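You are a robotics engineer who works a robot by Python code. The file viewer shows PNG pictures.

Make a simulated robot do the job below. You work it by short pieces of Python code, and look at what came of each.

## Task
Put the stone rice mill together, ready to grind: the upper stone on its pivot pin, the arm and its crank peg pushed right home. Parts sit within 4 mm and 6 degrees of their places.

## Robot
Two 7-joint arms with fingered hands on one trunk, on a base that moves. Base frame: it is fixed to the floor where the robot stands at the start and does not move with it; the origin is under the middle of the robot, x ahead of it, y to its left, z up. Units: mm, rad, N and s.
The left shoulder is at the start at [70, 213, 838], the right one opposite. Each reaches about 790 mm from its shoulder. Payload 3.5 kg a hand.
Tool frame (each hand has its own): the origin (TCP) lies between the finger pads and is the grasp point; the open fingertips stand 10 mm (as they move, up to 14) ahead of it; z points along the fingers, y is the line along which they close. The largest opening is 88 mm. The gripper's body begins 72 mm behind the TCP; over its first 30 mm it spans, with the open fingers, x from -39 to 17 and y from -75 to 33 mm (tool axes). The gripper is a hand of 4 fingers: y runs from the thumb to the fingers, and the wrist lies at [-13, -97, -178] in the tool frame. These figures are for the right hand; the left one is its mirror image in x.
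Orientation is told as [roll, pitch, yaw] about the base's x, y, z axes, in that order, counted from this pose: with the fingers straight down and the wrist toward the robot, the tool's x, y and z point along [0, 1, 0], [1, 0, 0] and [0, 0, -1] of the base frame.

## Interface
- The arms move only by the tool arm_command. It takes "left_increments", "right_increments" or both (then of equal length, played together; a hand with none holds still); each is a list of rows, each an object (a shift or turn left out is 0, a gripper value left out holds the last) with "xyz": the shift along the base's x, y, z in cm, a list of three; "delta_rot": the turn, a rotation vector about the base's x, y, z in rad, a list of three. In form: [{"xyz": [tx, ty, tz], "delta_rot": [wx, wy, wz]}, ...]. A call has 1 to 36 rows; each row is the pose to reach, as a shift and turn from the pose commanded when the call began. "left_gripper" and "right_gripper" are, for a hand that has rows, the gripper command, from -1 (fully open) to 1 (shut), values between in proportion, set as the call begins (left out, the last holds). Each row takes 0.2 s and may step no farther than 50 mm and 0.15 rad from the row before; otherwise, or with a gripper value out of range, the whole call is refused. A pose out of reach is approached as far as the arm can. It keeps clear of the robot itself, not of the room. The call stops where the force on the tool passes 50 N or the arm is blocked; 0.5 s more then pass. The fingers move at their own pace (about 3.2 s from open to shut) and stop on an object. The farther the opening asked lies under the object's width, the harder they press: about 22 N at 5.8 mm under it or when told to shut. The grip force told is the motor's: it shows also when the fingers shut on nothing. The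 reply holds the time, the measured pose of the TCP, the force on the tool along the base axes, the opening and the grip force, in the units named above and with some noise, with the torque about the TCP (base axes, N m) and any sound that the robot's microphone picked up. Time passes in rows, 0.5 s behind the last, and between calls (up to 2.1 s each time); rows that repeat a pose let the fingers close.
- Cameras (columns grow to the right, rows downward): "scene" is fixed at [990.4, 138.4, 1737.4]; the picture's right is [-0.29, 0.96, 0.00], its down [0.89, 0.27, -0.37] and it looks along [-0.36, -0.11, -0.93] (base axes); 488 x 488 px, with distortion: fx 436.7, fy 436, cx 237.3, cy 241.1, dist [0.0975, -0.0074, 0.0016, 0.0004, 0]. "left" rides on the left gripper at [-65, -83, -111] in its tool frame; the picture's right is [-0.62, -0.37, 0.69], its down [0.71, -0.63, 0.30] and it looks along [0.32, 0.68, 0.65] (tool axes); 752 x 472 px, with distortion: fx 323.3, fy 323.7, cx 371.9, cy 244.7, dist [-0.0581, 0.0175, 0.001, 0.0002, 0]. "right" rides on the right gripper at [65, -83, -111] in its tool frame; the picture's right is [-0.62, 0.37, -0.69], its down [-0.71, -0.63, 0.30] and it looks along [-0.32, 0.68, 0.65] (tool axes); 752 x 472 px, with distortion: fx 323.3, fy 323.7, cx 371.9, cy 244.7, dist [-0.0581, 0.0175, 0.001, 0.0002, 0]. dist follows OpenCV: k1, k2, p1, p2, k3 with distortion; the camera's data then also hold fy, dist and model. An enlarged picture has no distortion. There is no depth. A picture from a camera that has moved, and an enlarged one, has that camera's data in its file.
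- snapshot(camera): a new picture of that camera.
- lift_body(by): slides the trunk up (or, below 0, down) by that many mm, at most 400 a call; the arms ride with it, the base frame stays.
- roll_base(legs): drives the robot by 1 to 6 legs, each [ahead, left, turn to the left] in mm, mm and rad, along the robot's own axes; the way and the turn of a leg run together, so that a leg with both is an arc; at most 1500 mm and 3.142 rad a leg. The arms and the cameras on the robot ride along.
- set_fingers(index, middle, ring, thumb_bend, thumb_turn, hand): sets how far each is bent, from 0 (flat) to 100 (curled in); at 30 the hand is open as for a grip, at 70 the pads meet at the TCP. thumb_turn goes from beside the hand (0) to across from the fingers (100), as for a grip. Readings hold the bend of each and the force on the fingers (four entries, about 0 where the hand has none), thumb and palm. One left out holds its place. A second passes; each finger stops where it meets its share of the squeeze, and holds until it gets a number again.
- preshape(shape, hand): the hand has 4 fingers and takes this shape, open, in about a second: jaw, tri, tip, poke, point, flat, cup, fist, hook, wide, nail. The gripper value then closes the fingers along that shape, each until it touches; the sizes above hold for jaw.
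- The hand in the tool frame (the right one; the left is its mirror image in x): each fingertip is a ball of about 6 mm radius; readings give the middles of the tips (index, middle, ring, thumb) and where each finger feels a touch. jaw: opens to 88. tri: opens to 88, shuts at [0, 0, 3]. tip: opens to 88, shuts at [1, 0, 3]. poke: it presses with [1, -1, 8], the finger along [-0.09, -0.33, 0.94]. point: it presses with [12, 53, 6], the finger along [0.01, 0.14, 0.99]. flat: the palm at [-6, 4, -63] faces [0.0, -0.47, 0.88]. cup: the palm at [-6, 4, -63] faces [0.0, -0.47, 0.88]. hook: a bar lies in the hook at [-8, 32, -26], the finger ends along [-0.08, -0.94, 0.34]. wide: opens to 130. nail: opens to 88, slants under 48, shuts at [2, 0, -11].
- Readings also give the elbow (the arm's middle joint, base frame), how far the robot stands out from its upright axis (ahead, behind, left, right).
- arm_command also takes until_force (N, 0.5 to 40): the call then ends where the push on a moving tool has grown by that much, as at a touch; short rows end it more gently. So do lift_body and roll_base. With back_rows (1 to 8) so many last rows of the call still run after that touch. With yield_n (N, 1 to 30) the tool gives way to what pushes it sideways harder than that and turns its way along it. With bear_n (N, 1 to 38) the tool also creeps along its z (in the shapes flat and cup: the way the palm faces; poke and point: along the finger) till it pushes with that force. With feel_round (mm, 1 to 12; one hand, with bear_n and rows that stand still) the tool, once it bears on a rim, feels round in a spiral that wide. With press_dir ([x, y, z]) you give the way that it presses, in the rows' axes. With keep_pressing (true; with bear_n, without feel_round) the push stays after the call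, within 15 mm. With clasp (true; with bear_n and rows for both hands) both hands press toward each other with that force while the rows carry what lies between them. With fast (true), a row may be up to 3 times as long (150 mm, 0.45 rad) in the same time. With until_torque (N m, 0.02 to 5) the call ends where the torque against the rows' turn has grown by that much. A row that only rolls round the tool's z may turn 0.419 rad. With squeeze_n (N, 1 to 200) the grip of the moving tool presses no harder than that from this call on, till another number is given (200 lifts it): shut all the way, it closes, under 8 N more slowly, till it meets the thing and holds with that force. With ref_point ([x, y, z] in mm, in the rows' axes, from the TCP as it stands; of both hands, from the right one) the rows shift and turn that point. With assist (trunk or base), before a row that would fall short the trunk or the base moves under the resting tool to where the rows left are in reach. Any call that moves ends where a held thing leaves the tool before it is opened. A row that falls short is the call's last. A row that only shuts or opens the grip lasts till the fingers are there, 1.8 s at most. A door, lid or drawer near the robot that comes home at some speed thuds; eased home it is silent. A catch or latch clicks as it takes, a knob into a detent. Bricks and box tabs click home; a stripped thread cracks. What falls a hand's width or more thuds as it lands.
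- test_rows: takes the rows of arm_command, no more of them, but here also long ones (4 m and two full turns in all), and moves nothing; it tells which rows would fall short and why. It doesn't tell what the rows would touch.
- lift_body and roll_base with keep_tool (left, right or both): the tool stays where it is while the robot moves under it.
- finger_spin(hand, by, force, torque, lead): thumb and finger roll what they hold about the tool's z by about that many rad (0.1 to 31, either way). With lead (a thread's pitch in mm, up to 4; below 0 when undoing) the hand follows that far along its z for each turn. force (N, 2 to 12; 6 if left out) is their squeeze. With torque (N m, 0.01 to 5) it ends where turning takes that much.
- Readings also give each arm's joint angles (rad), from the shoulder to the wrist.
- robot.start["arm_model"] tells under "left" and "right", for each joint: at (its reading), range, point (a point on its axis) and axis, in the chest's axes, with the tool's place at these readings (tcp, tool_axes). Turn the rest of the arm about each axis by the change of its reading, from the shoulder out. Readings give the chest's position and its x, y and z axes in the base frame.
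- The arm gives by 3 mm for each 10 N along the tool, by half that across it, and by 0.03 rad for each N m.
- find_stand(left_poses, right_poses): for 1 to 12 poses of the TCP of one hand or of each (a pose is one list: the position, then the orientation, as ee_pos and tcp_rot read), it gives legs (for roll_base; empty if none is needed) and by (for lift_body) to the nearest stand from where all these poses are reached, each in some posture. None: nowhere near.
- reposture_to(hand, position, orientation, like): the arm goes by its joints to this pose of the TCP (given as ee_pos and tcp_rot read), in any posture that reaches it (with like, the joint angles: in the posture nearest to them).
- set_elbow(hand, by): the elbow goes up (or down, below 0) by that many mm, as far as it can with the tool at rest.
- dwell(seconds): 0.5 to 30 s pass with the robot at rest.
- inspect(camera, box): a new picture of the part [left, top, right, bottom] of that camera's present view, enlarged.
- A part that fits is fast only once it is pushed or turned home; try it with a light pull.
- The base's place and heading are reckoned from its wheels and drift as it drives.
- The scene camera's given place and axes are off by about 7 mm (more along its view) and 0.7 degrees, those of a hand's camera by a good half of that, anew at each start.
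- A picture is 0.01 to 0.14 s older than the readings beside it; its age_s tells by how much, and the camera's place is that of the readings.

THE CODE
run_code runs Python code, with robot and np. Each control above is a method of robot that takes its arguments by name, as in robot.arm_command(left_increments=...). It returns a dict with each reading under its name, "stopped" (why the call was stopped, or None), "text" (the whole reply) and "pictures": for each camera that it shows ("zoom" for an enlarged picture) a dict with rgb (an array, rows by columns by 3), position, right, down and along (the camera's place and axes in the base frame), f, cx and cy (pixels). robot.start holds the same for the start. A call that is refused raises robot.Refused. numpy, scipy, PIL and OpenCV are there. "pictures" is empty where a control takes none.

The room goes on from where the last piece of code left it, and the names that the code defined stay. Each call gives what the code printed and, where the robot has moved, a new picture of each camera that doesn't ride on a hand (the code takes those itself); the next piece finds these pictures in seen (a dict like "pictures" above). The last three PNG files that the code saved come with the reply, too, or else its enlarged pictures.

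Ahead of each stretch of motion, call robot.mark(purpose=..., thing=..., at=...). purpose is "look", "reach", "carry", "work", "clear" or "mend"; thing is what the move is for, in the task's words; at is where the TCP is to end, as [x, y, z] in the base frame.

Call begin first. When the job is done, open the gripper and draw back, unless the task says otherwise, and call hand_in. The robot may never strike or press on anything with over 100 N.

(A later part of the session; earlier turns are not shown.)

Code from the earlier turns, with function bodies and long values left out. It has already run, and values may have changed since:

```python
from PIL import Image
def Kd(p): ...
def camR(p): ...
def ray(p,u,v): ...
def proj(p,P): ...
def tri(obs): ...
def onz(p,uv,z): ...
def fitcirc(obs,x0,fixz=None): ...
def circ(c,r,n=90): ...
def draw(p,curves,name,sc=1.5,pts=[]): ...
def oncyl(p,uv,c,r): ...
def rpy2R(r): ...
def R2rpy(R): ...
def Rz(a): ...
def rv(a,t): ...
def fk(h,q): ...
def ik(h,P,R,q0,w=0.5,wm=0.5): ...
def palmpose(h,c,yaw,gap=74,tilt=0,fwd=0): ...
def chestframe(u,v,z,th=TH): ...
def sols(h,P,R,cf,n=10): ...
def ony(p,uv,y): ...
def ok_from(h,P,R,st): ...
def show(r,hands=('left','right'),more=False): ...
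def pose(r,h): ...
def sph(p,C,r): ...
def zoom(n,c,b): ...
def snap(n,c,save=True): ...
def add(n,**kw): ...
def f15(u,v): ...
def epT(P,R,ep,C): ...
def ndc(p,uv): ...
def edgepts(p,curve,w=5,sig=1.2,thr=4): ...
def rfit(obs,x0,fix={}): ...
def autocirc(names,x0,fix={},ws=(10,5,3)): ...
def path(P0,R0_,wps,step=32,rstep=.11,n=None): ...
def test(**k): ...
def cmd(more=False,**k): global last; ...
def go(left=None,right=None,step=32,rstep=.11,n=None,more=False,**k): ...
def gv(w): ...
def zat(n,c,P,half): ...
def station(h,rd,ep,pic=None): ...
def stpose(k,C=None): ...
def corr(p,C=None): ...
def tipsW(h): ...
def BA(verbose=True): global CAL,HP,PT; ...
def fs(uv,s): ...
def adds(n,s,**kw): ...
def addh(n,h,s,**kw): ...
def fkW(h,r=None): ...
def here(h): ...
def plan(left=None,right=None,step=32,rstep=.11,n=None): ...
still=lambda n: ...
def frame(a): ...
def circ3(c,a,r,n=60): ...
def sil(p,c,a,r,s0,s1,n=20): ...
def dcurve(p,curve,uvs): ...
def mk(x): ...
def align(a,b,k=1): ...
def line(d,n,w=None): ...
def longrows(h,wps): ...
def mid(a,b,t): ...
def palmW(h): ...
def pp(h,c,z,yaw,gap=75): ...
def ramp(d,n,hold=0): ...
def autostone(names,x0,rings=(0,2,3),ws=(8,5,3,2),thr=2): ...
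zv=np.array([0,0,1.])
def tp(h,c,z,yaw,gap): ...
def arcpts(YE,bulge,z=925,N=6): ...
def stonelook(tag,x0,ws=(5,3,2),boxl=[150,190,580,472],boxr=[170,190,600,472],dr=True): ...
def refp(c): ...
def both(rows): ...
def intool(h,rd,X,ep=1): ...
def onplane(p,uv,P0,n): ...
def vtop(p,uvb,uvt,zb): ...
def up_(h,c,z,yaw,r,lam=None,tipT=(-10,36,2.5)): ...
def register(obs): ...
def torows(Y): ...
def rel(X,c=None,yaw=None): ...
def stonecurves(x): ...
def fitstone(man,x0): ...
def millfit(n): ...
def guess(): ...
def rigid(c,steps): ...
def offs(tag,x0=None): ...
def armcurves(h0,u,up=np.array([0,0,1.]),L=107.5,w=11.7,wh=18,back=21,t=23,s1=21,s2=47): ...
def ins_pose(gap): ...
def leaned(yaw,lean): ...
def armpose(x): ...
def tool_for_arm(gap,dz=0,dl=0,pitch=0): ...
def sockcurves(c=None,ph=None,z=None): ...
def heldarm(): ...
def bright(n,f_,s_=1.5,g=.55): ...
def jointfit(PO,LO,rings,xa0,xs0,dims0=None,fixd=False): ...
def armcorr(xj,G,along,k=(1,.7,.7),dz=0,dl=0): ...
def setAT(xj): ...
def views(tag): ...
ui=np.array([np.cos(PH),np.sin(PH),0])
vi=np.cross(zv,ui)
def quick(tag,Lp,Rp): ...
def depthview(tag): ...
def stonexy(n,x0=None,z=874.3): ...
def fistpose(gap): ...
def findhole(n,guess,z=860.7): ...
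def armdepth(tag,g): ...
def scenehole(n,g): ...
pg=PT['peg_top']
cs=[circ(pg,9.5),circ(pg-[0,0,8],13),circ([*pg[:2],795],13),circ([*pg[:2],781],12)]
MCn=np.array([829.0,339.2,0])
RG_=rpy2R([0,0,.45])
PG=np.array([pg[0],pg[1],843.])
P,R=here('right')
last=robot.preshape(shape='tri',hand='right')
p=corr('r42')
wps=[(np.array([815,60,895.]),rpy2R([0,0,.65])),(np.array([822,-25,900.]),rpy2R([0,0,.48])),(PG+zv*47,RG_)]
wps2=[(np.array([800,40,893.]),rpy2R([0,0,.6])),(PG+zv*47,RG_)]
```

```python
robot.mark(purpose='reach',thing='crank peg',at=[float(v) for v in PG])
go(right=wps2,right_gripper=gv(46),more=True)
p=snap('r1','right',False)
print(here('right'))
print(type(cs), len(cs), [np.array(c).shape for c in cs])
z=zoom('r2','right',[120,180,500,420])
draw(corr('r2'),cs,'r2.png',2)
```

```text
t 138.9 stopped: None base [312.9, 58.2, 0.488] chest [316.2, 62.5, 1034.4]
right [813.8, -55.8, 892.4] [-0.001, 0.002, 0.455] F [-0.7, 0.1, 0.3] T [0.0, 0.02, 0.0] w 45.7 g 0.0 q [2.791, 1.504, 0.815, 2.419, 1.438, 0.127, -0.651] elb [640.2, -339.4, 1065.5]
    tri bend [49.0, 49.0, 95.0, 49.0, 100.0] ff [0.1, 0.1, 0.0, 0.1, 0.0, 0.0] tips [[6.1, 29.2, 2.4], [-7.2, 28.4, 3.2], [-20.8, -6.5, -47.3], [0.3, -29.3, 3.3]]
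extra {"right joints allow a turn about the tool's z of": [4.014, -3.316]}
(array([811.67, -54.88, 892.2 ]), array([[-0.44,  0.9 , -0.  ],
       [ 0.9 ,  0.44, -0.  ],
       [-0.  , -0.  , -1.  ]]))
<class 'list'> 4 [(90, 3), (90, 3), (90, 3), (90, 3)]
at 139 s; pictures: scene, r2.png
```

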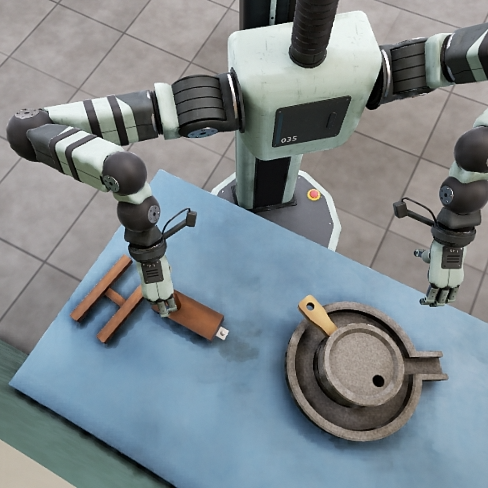

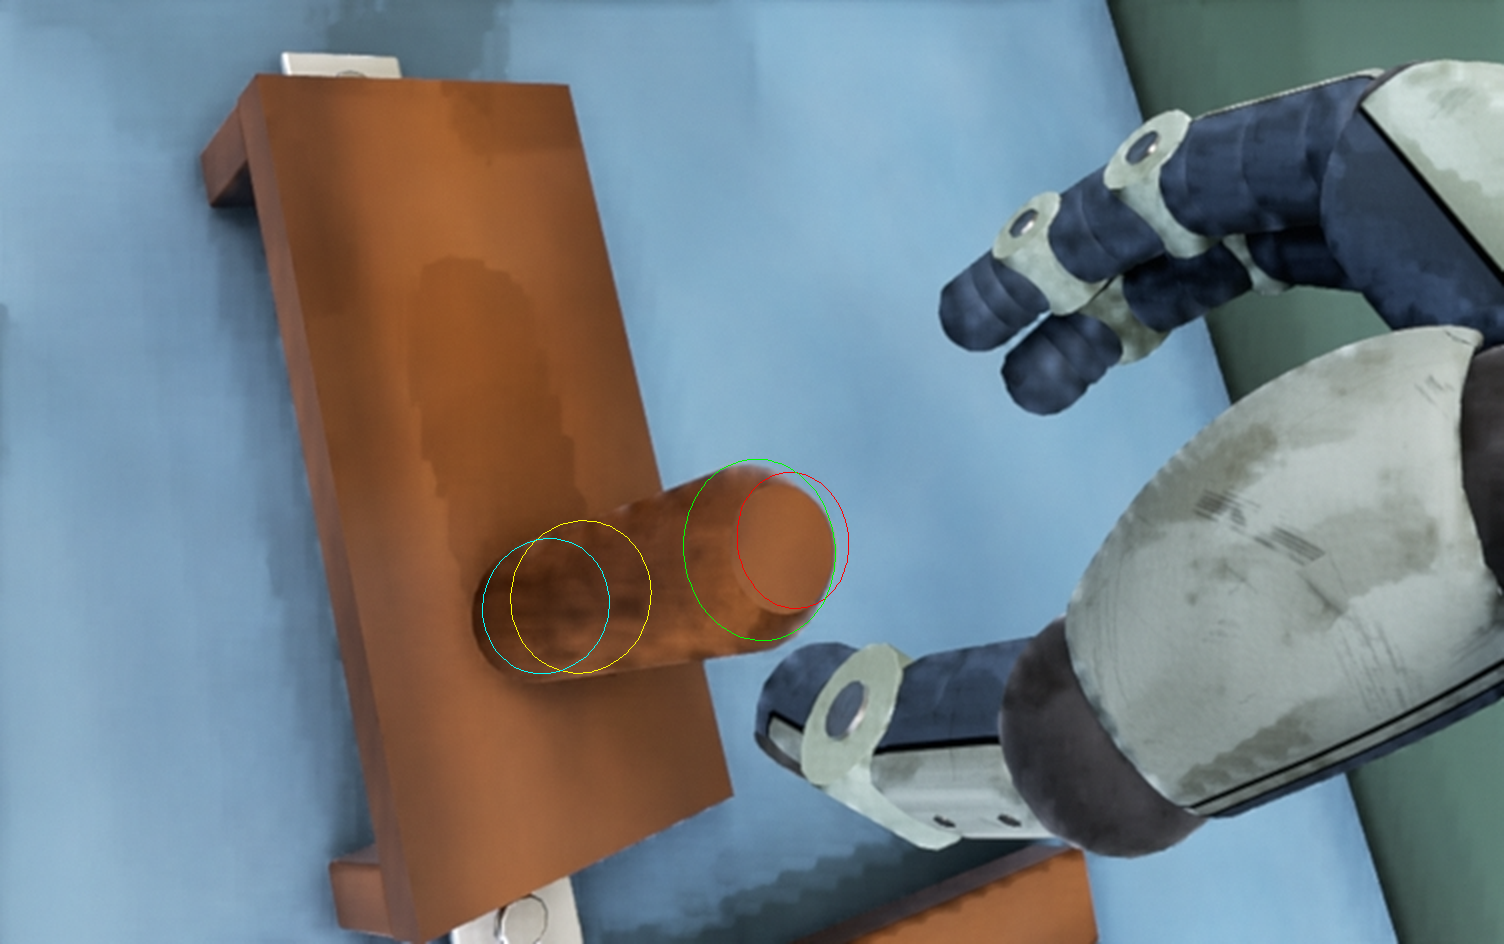

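```python
z=zoom('r3','right',[220,275,380,375])
print(onz(corr('r2'),[782/2,548/2],859.2))
r=autocirc(['r3'],[*onz(corr('r2'),[782/2,548/2],859.2).ravel()[:2],859.2,9.3],{2:859.2},ws=(14,6,3));print(r)
c=r[0]
draw(corr('r3'),[circ(c[:3],c[3]),circ(c[:3]-zv*8,13),circ([c[0],c[1],781],13)],'r3.png',2)
```

```text
[809.29 -56.03 859.2 ]
(array([809.57, -56.08, 859.2 ,   8.91]), np.float64(0.03), 83)
at 139 s; pictures: r3.png
```

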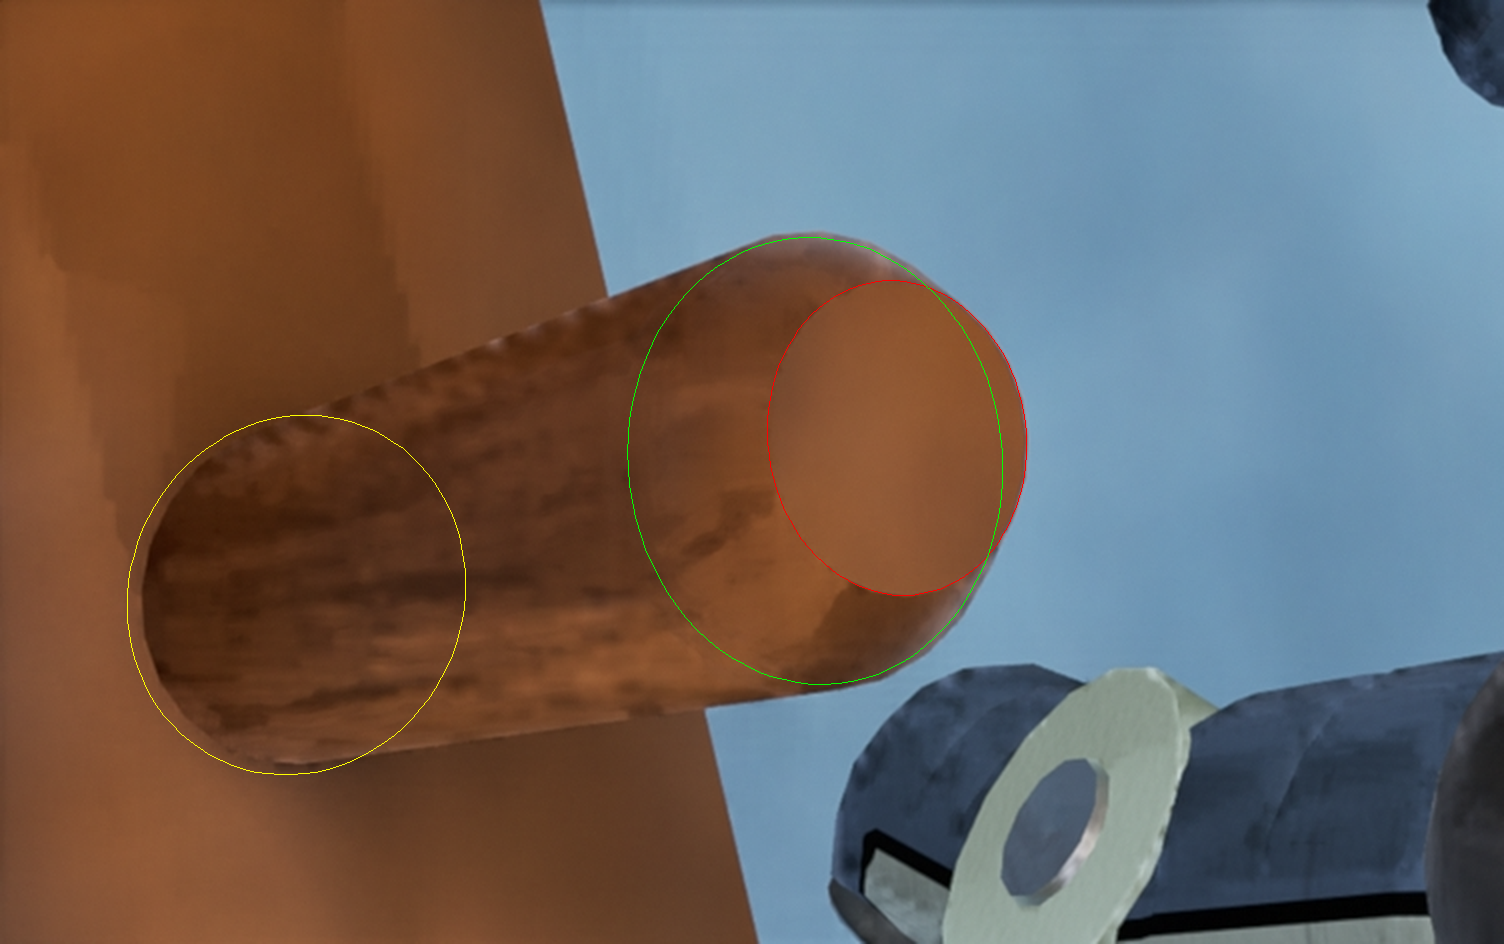

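```python
PG=np.array([809.9,-55.9,836.])
robot.mark(purpose='reach',thing='crank peg',at=[float(v) for v in PG])
pl=plan(right=[(PG,RG_)],step=16)
print(robot.test_rows(**pl)['text'])
cmd(more=True,**pl,right_gripper=gv(38))
z=zoom('r4','right',[150,190,500,410])
cs2=[circ([809.6,-56.1,859.2],8.9),circ([809.6,-56.1,851.2],13),circ([810.2,-55.5,781],12.5)]
draw(corr('r4'),cs2,'r4.png',2)
print(here('right'))
```

```text
every row is in reach
right fingertips at the last pose, as now bent (base frame): [[835.0, -39.0, 833.0], [841.0, -52.0, 833.0], [816.0, -79.0, 883.0], [786.0, -70.0, 833.0]]
t 140.4 stopped: None base [312.8, 58.1, 0.488] chest [316.2, 62.4, 1034.4]
right [812.4, -57.6, 836.5] [-0.003, 0.002, 0.446] F [0.2, -0.3, 0.6] T [-0.01, 0.0, 0.0] w 36.3 g 0.1 q [2.679, 1.592, 0.709, 2.433, 1.332, 0.326, -0.728] elb [636.8, -344.4, 1037.3]
    tri bend [52.0, 53.0, 95.0, 54.0, 100.0] ff [0.0, 0.1, 0.1, 0.1, 0.0, 0.0] tips [[7.4, 24.8, 3.7], [-7.1, 24.9, 4.2], [-21.0, -5.7, -46.6], [-0.1, -25.3, 3.0]]
extra {"right joints allow a turn about the tool's z of": [4.014, -3.316]}
(array([810.87, -57.1 , 835.95]), array([[-0.43,  0.9 , -0.  ],
       [ 0.9 ,  0.43, -0.  ],
       [-0.  , -0.  , -1.  ]]))
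at 140 s; pictures: scene, r4.png
```

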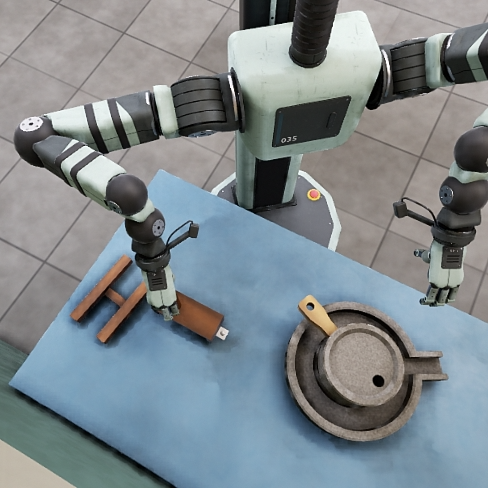

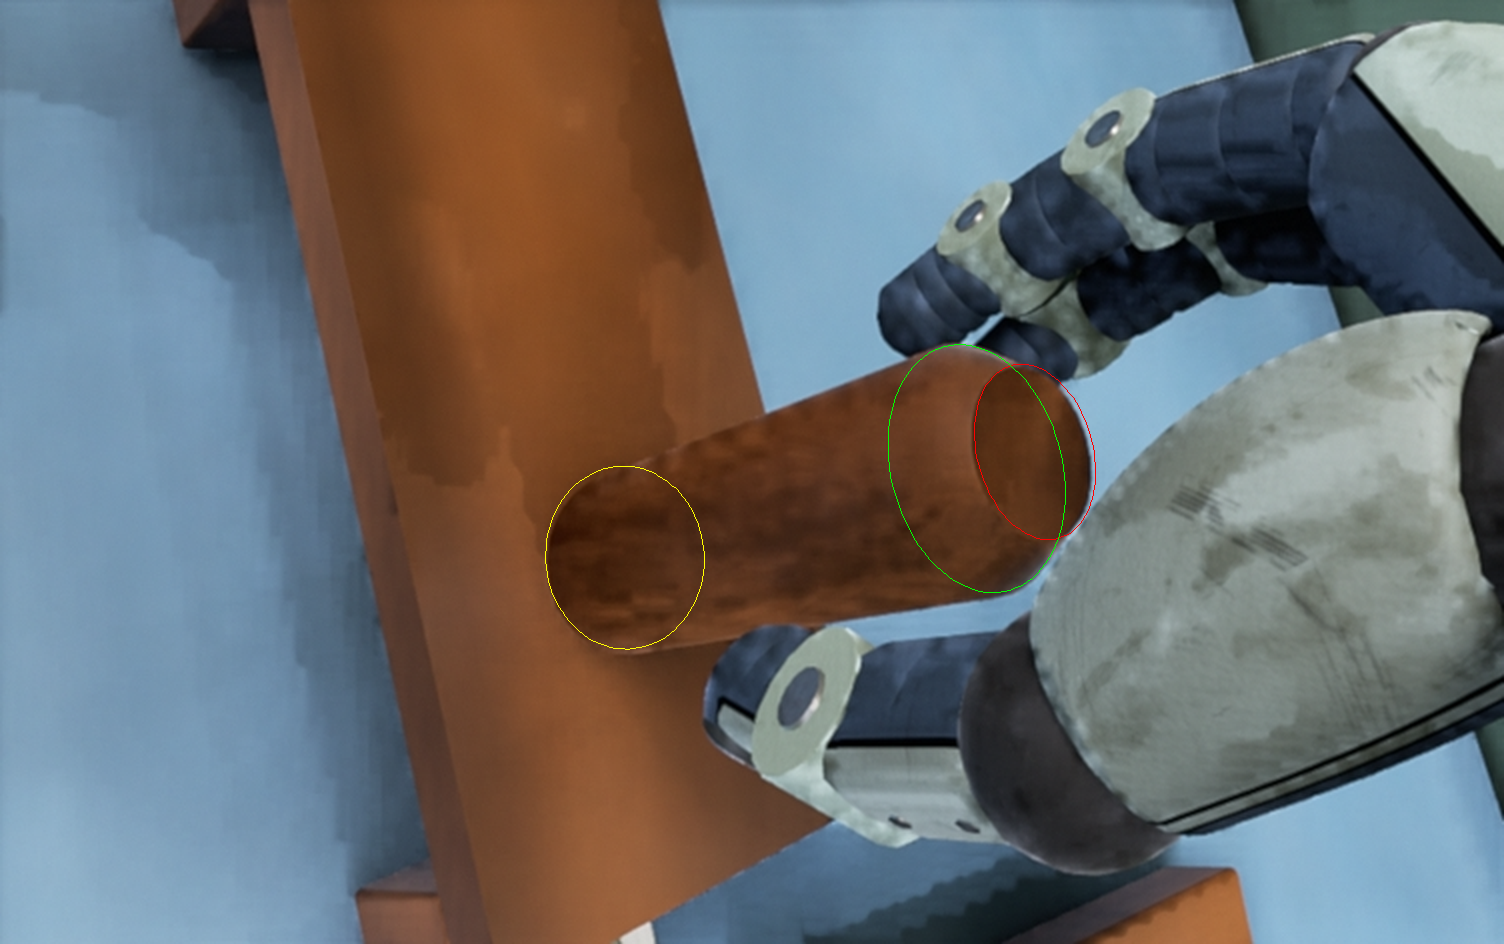

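```python
cmd(more=True,right_increments=[{'xyz':[-.1,.1,0]}]*5,right_gripper=1)
z=zoom('r5','right',[150,190,500,410])
draw(corr('r5'),cs2,'r5.png',2)
print(here('right'))
```

```text
t 141.9 stopped: None base [312.8, 58.1, 0.488] chest [316.3, 62.5, 1034.4]
right [812.1, -56.9, 834.9] [-0.003, 0.002, 0.446] F [0.7, -0.1, -0.1] T [-0.02, -0.02, 0.0] w 17.4 g 22.2 q [2.677, 1.587, 0.707, 2.44, 1.33, 0.328, -0.717] elb [637.1, -340.4, 1038.9]
    tri bend [62.0, 62.0, 98.0, 59.0, 100.0] ff [10.3, 10.3, 0.0, 0.0, 20.8, 0.0] tips [[8.2, 14.6, 3.3], [-8.3, 15.4, 2.6], [-20.0, -6.6, -50.3], [0.0, -15.8, 2.4]]
extra {'left_mean force': [0.17, -0.05, -0.11], 'right_mean force': [0.02, 0.07, 0.3], 'right_touch': [[6.5, 11.6, 3.0], [-5.6, 12.1, 3.0], None, [0.4, -12.1, 1.2]], "right joints allow a turn about the tool's z of": [4.014, -3.316]}
(array([809.6 , -55.77, 835.3 ]), array([[-0.43,  0.9 , -0.  ],
       [ 0.9 ,  0.43, -0.  ],
       [-0.  , -0.  , -1.  ]]))
at 142 s; pictures: scene, r5.png
```

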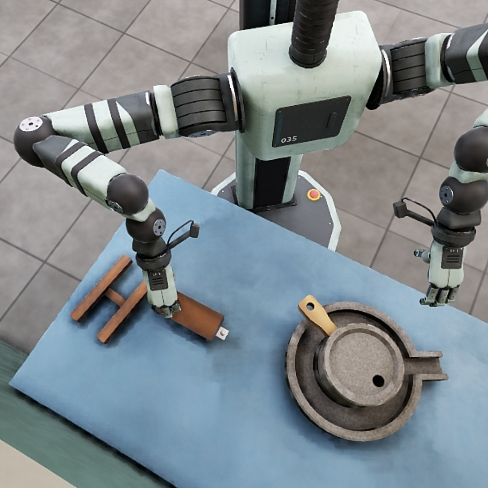

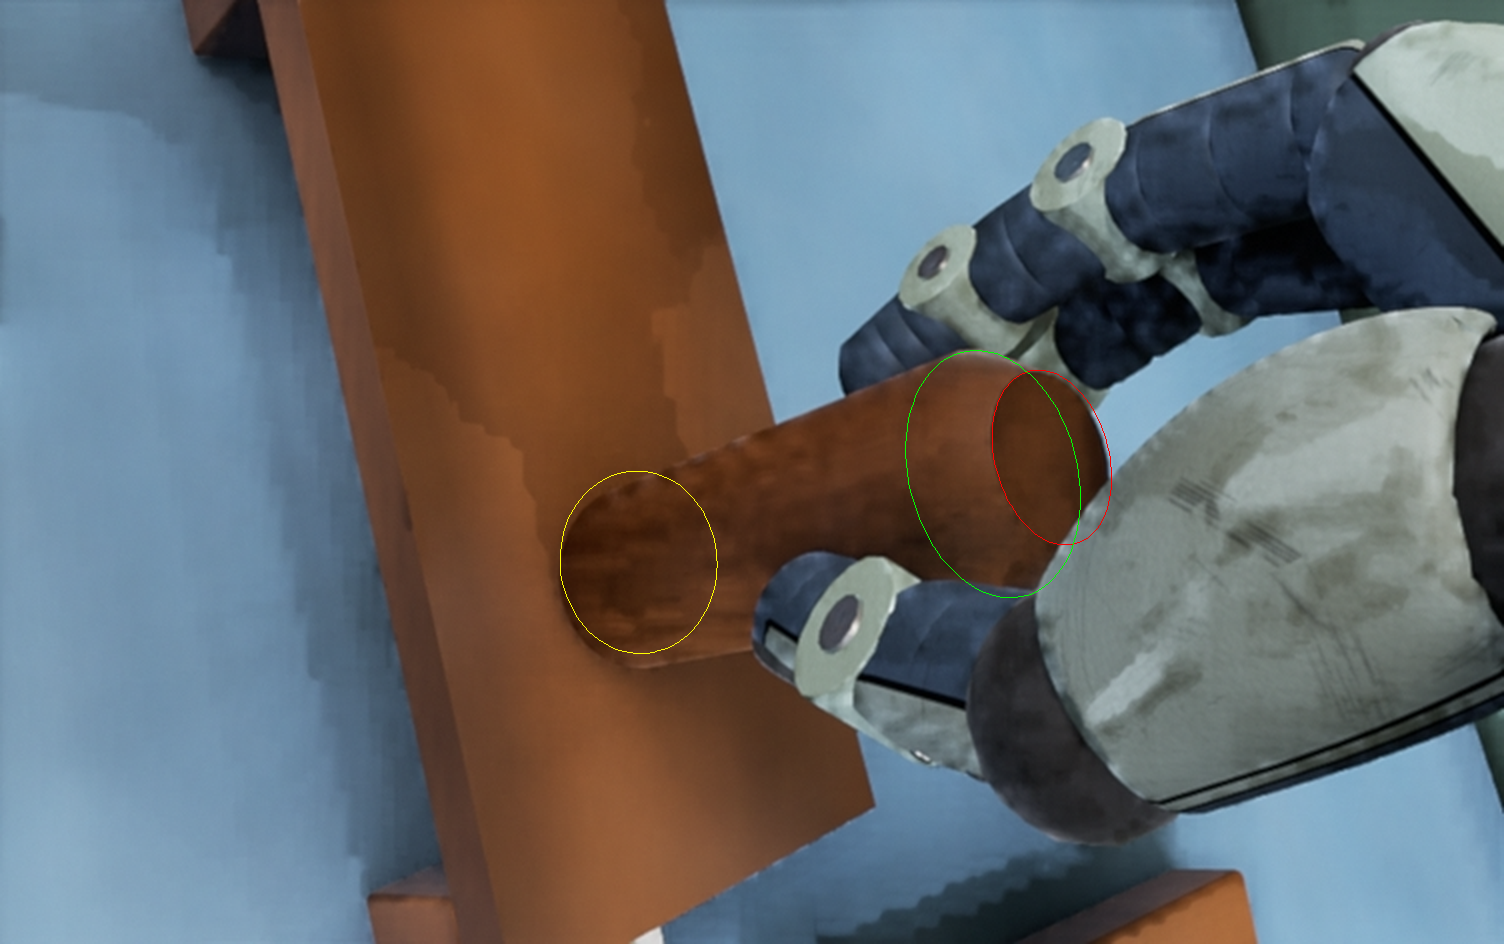

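```python
robot.mark(purpose='carry',thing='crank peg',at=[749.9,222.3,914.0])
cmd(more=True,right_increments=[{'xyz':[0,0,z]} for z in (.4,1.2,2.2,3.4,4.8,6.4,8.0)])
z=zoom('r6','right',[150,240,440,420]);Image.fromarray(z['rgb']).resize((1504,944),Image.LANCZOS).save('r6.png')
print(here('right'))
z=zat('s6','scene',here('right')[0]-zv*40,45);Image.fromarray(z['rgb']).resize((976,976),Image.LANCZOS).save('s6.png')
snap('l6','left')
```

```text
t 143.9 stopped: None base [312.8, 58.1, 0.488] chest [316.1, 62.5, 1034.6]
right [811.3, -55.3, 917.3] [-0.003, 0.002, 0.446] F [0.4, 0.7, -0.5] T [0.01, -0.04, 0.0] w 17.8 g 15.9 q [2.964, 1.447, 0.719, 2.41, 1.459, 0.042, -0.614] elb [639.5, -335.6, 1084.1]
    tri bend [63.0, 62.0, 100.0, 60.0, 100.0] ff [7.5, 7.5, 0.1, 0.0, 14.6, 0.0] tips [[8.2, 14.6, 3.3], [-6.6, 15.4, 3.1], [-21.1, -2.8, -55.5], [-0.1, -17.6, 1.7]]
extra {'right_touch': [[6.1, 11.3, 3.3], [-5.6, 10.6, 2.6], None, [0.3, -13.6, 1.7]], "right joints allow a turn about the tool's z of": [4.014, -3.316]}
(array([809.6 , -54.47, 916.98]), array([[-0.43,  0.9 ,  0.  ],
       [ 0.9 ,  0.43, -0.  ],
       [-0.  , -0.  , -1.  ]]))
at 144 s; pictures: scene, r6.png, s6.png, l6.png
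```

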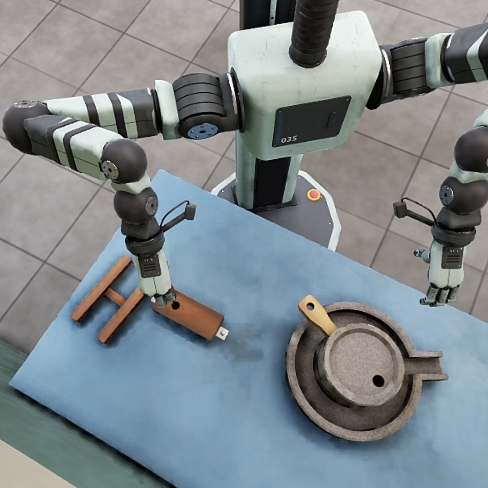

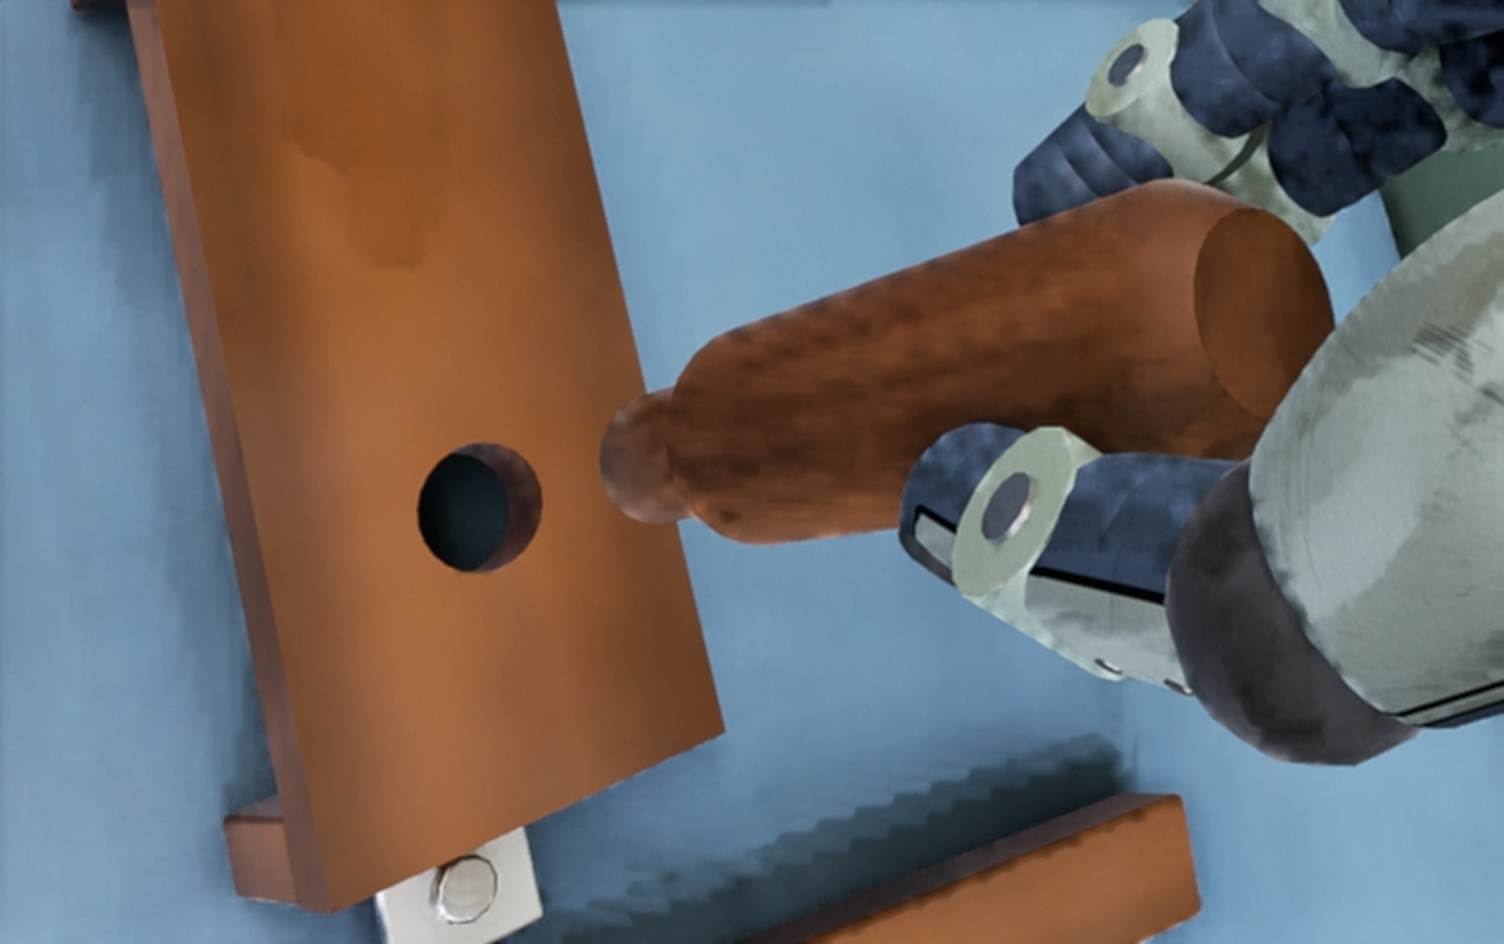

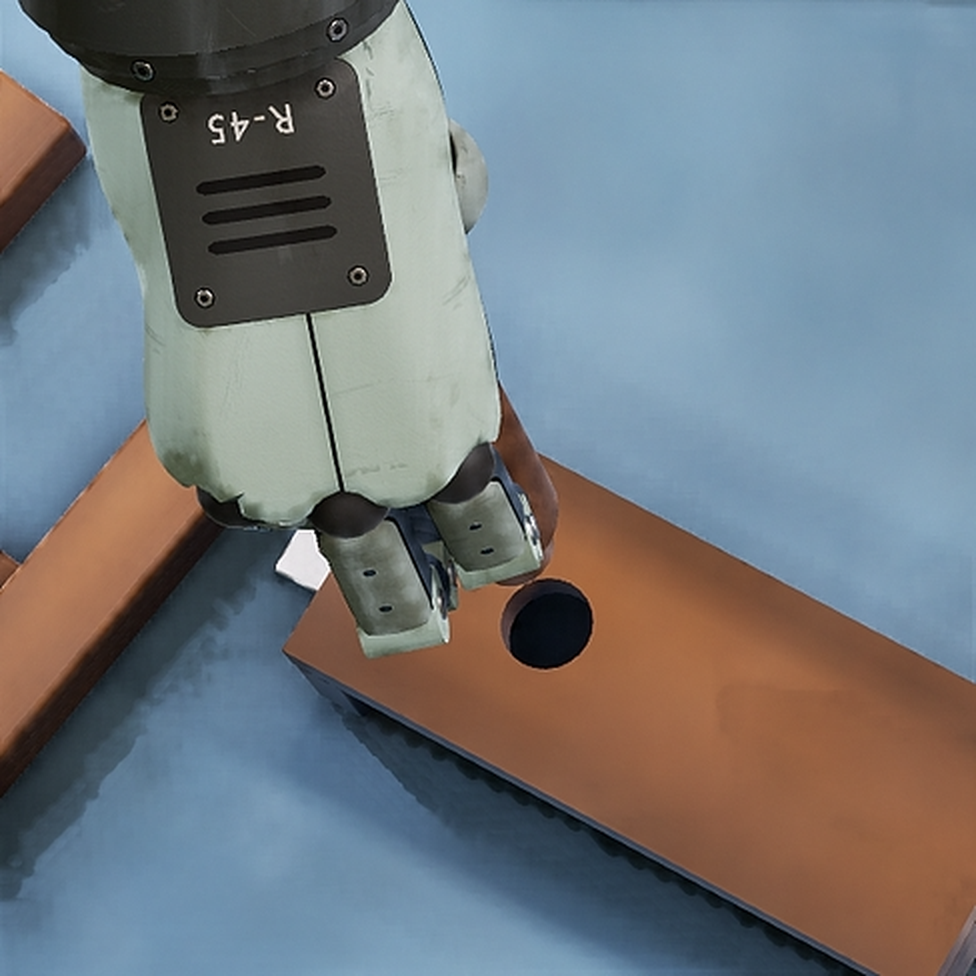

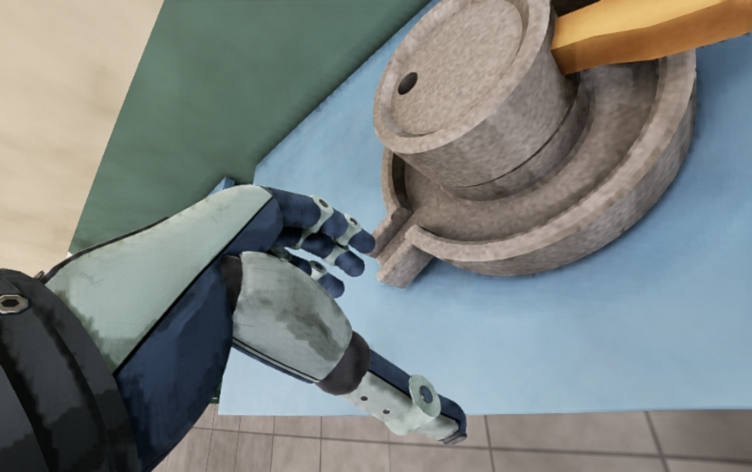

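```python
from scipy.optimize import least_squares as LS
def pegm(x,p,Ls=78,Lt=24,rs=12.6):
    c=x[:3];a=np.array([x[3],x[4],-1.]);a/=np.linalg.norm(a)
    s=sil(p,c,a,13,10,70)
    return [circ3(c,a,8.95),s[0],s[1],circ3(c+a*Ls,a,rs),circ3(c+a*(Ls+Lt),a,8)],a
p=corr('r6');P,R=here('right')
U=[[(1195,275),(1215,225),(1255,208),(1300,238),(1330,300),(1215,360),(1265,415)],[(1100,198),(1000,234),(900,270),(800,307)],[(880,530),(800,540)],[(700,350),(675,385),(667,440),(675,485),(695,517),(725,538)],[(630,400),(608,425),(600,460),(610,495),(640,520)]]
def res(x):
    cv,a=pegm(x,p,Lt=x[5],rs=x[6]);o=[]
    o+=dcurve(p,cv[0],np.array(U[0])/2)
    for k in(1,2):
        d1=np.array(dcurve(p,cv[1],np.array(U[k])/2));d2=np.array(dcurve(p,cv[2],np.array(U[k])/2))
        o+=list(d1 if abs(d1).sum()<abs(d2).sum() else d2)
    o+=dcurve(p,cv[3],np.array(U[3])/2)+dcurve(p,cv[4],np.array(U[4])/2)
    return np.array(o)
s=LS(res,np.r_[P+zv*24,0,0,24,12.6]);x=s.x
cv,a=pegm(x,p,Lt=x[5],rs=x[6])
print(x,np.abs(s.fun).max(),'top in tool',R.T@(x[:3]-P),'axis in tool',np.round(R.T@a,4)*100,'at grip',R.T@(x[:3]+a*26-P))
draw(p,cv,'r6.png',2)
draw(corr('s6'),pegm(x,corr('s6'),Lt=x[5],rs=x[6])[0],'s6.png',2)
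```

```text
[811.31 -56.11 938.28  -0.03   0.02  20.55  11.68] 3.080268484853414 top in tool [ -2.28   0.81 -21.3 ] axis in tool [ 3.61 -2.02 99.91] at grip [-1.34  0.29  4.68]
at 144 s; pictures: r6.png, s6.png
```

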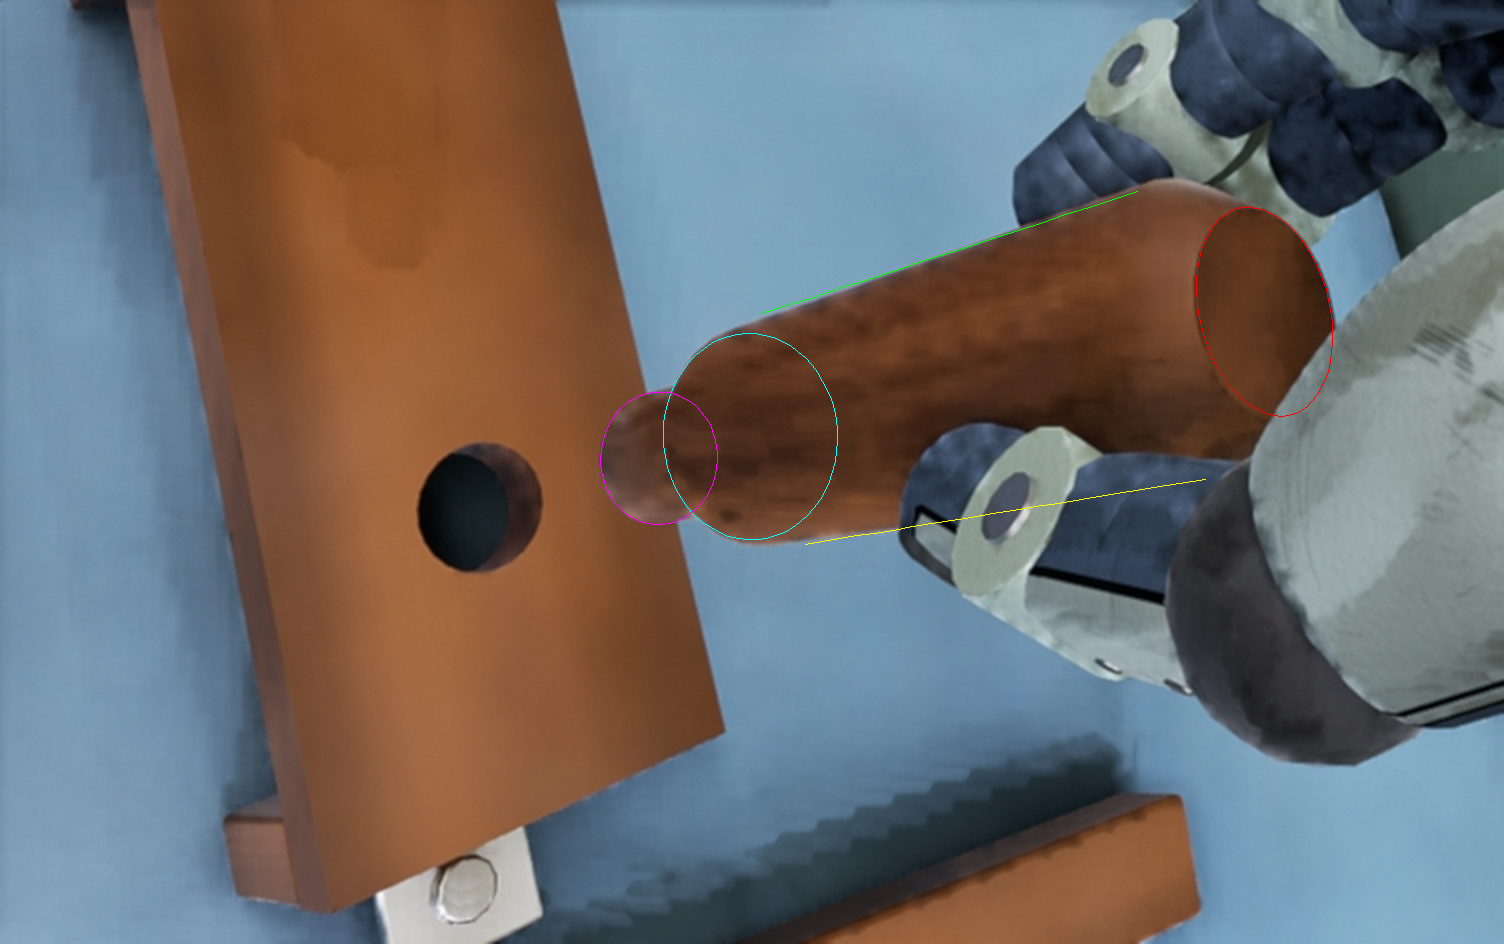

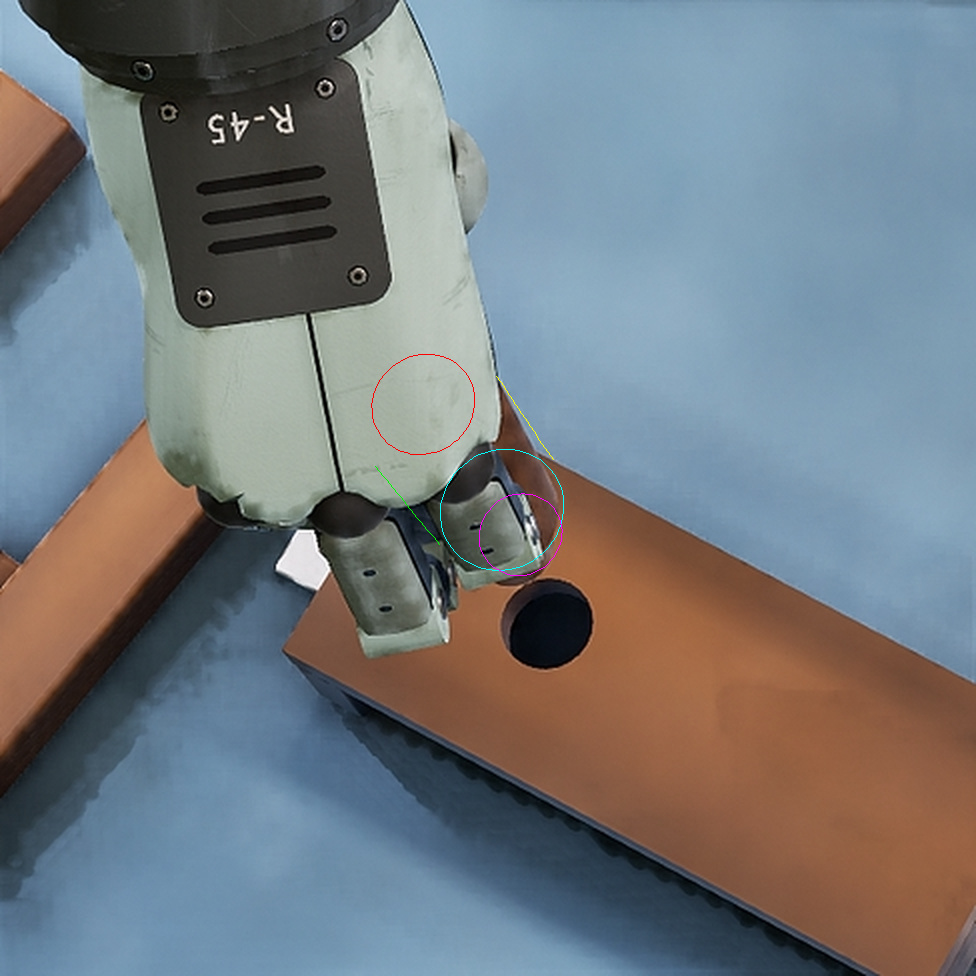

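```python
from scipy.spatial import ConvexHull
def pegparts(p,c,a,M):
    # M: rtop, r1, s1, r2, Ls, rt, Lt
    a=a/np.linalg.norm(a)
    top=circ3(c,a,M[0],80)
    A=sil(p,c,a,M[1],M[2],M[2],1);B=sil(p,c,a,M[3],M[4],M[4],1)
    t=np.linspace(.05,.95,24)[:,None]
    sides=[A[k]*(1-t)+B[k]*t for k in(0,1)]
    v=p['position']-c;v=v-a*(v@a);v/=np.linalg.norm(v);w=np.cross(a,v)
    th=np.linspace(-1.35,1.35,30)
    arc=lambda s,r: c+a*s+r*(np.outer(np.cos(th),v)+np.outer(np.sin(th),w))
    return [top,sides[0],sides[1],arc(M[4],M[3]),arc(M[4]+M[6],M[5])]
def isbrown(p,uv):
    im=p['rgb'].astype(float);o=[]
    for u,v in uv:
        u=int(round(u));v=int(round(v));w=im[max(v-3,0):v+4,max(u-3,0):u+4].reshape(-1,3)
        o.append((w[:,0]>w[:,2]*1.4+4).mean()>.25)
    return np.array(o)
def pegedges(p,c,a,M,w,parts):
    cv=pegparts(p,c,a,M);E=[]
    for k in parts:
        e=np.array(edgepts(p,cv[k],w,thr=2.0)).reshape(-1,2)
        E.append(e[isbrown(p,e)] if len(e) else e)
    return E
M0=np.array([8.95,13.1,8,12,78,8,22.])
hh=autocirc(['r6'],[810,-55.5,781,9.5],{2:781},ws=(14,6,3));print('holder hole',hh)
print('scene',autocirc(['s6'],[810,-55.5,781,9.5],{2:781},ws=(14,6,3)))
print('both',autocirc(['s6','r6'],[810,-55.5,781,9.5],{},ws=(14,6,3)))
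ps=[corr('r3'),corr('r4')]
x=np.r_[809.6,-56.1,859.2,0,0,M0[[0,1,3]]]
def unp(x):
    M=M0.copy();M[[0,1,3]]=x[5:8];M[4]=x[2]-781;return x[:3],np.array([x[3],x[4],-1.]),M
for w in(8,4,3):
    E=[pegedges(p,*unp(x),w,range(4)) for p in ps]
    def res(x):
        o=[]
        for p,e in zip(ps,E):
            cv=pegparts(p,*unp(x))
            for k in range(4): o+=dcurve(p,cv[k],e[k])
        return np.array(o)
    s=LS(res,x,loss='cauchy',f_scale=.5);x=s.x
print(x,x[3:5]*100,np.median(np.abs(s.fun)))
draw(ps[1],pegparts(ps[1],*unp(x)),'r4.png',2)
```

```text
holder hole (array([810.37, -54.73, 781.  ,   9.26]), np.float64(0.0), 121)
scene (array([811.81, -55.83, 781.  ,   9.31]), np.float64(0.05), 117)
both (array([811.16, -54.99, 779.14,   9.32]), np.float64(0.1), 202)
[810.71 -56.37 857.59  -0.01   0.     9.    13.44  12.44] [-0.94  0.36] 0.2626158686693443
at 144 s; pictures: r4.png
```

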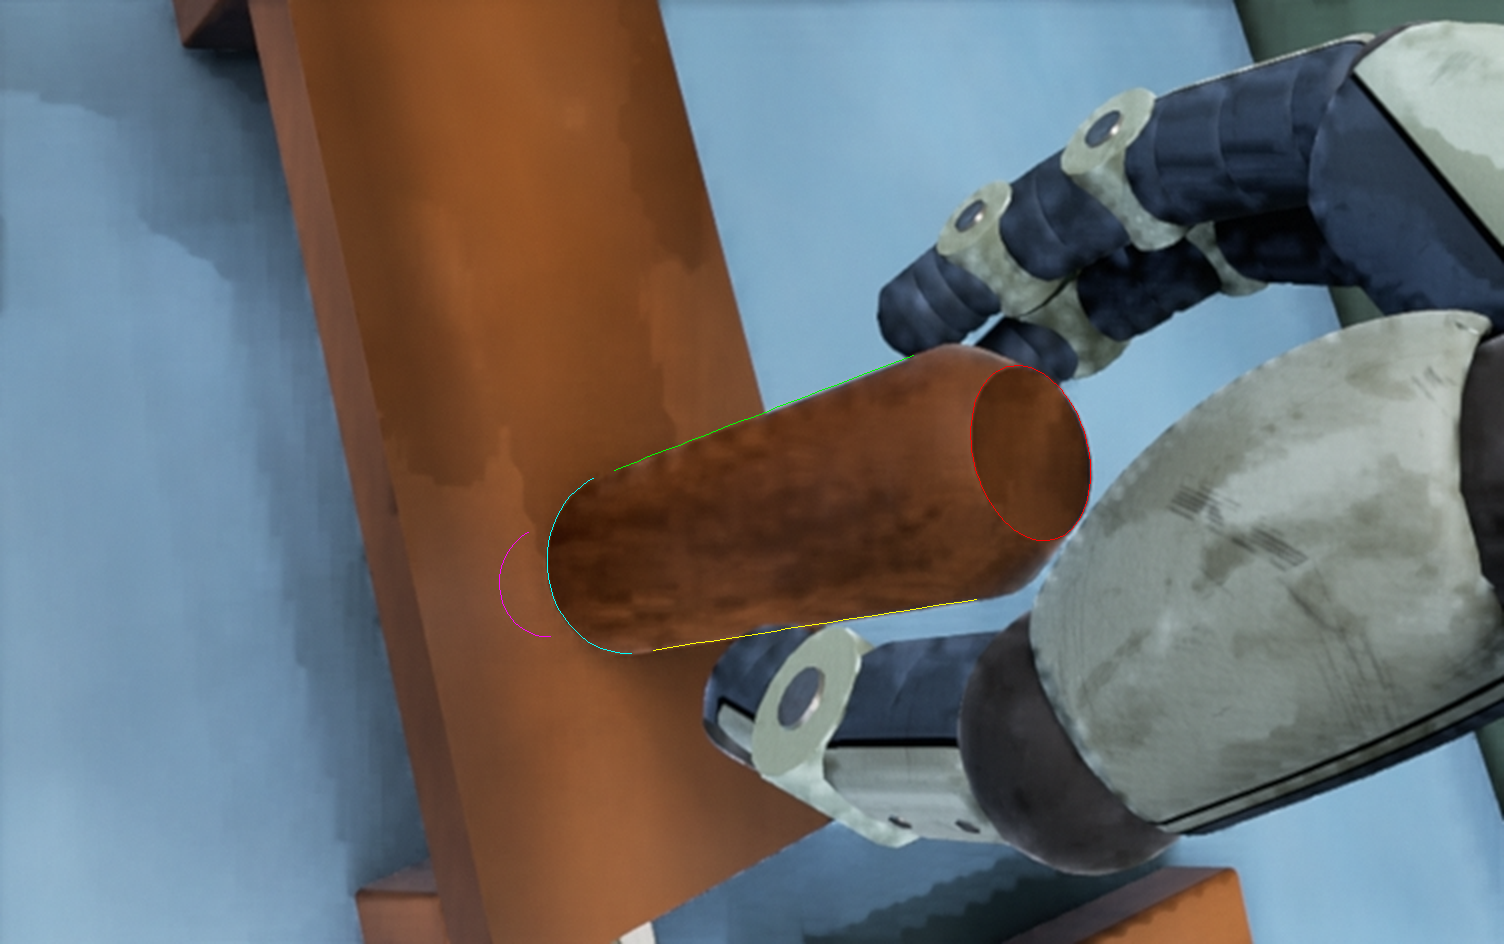

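```python
MP_=np.array([9.0,13.45,8,12.5,78,8,22.])
def pegfit(n,x0,free=False,ws=(10,5,3),parts=range(5),prior=True):
    p=corr(n);P,R=here('right');x=np.r_[x0[:5],MP_[5:7]] if free else np.array(x0[:5],float)
    def un(x):
        M=MP_.copy()
        if free: M[5:7]=x[5:7]
        return x[:3],np.array([x[3],x[4],-1.]),M
    for w in ws:
        E=pegedges(p,*un(x),w,parts)
        def res(x):
            cv=pegparts(p,*un(x));o=[]
            for k,e in zip(parts,E): o+=dcurve(p,cv[k],e)
            return np.array(o)
        s=LS(res,x,loss='cauchy',f_scale=.5);x=s.x
    c,a,M=un(x);a=a/np.linalg.norm(a)
    print(n,'top',c,'axis%',a*100,'M',M[5:],'err',np.median(np.abs(s.fun)).round(2),[len(e) for e in E])
    print('  tool: top',R.T@(c-P),'axis%',R.T@a*100,'grip',R.T@(c+a*25-P),'tip',R.T@(c+a*(M[4]+M[6])-P))
    return x,c,a,M
P,R=here('right')
x6,c,a,M=pegfit('r6',[811.31,-56.11,938.28,-.033,.024],True)
draw(corr('r6'),pegparts(corr('r6'),c,a,M),'r6.png',2)
```

```text
r6 top [810.36 -56.03 938.94] axis% [ -0.95   1.71 -99.98] M [ 8.   24.12] err 0.22 [55, 7, 8, 23, 30]
  tool: top [ -1.8   -0.01 -21.96] axis% [ 2.24 -0.   99.97] grip [-1.24 -0.02  3.04] tip [ 0.49 -0.02 80.14]
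at 144 s; pictures: r6.png
```

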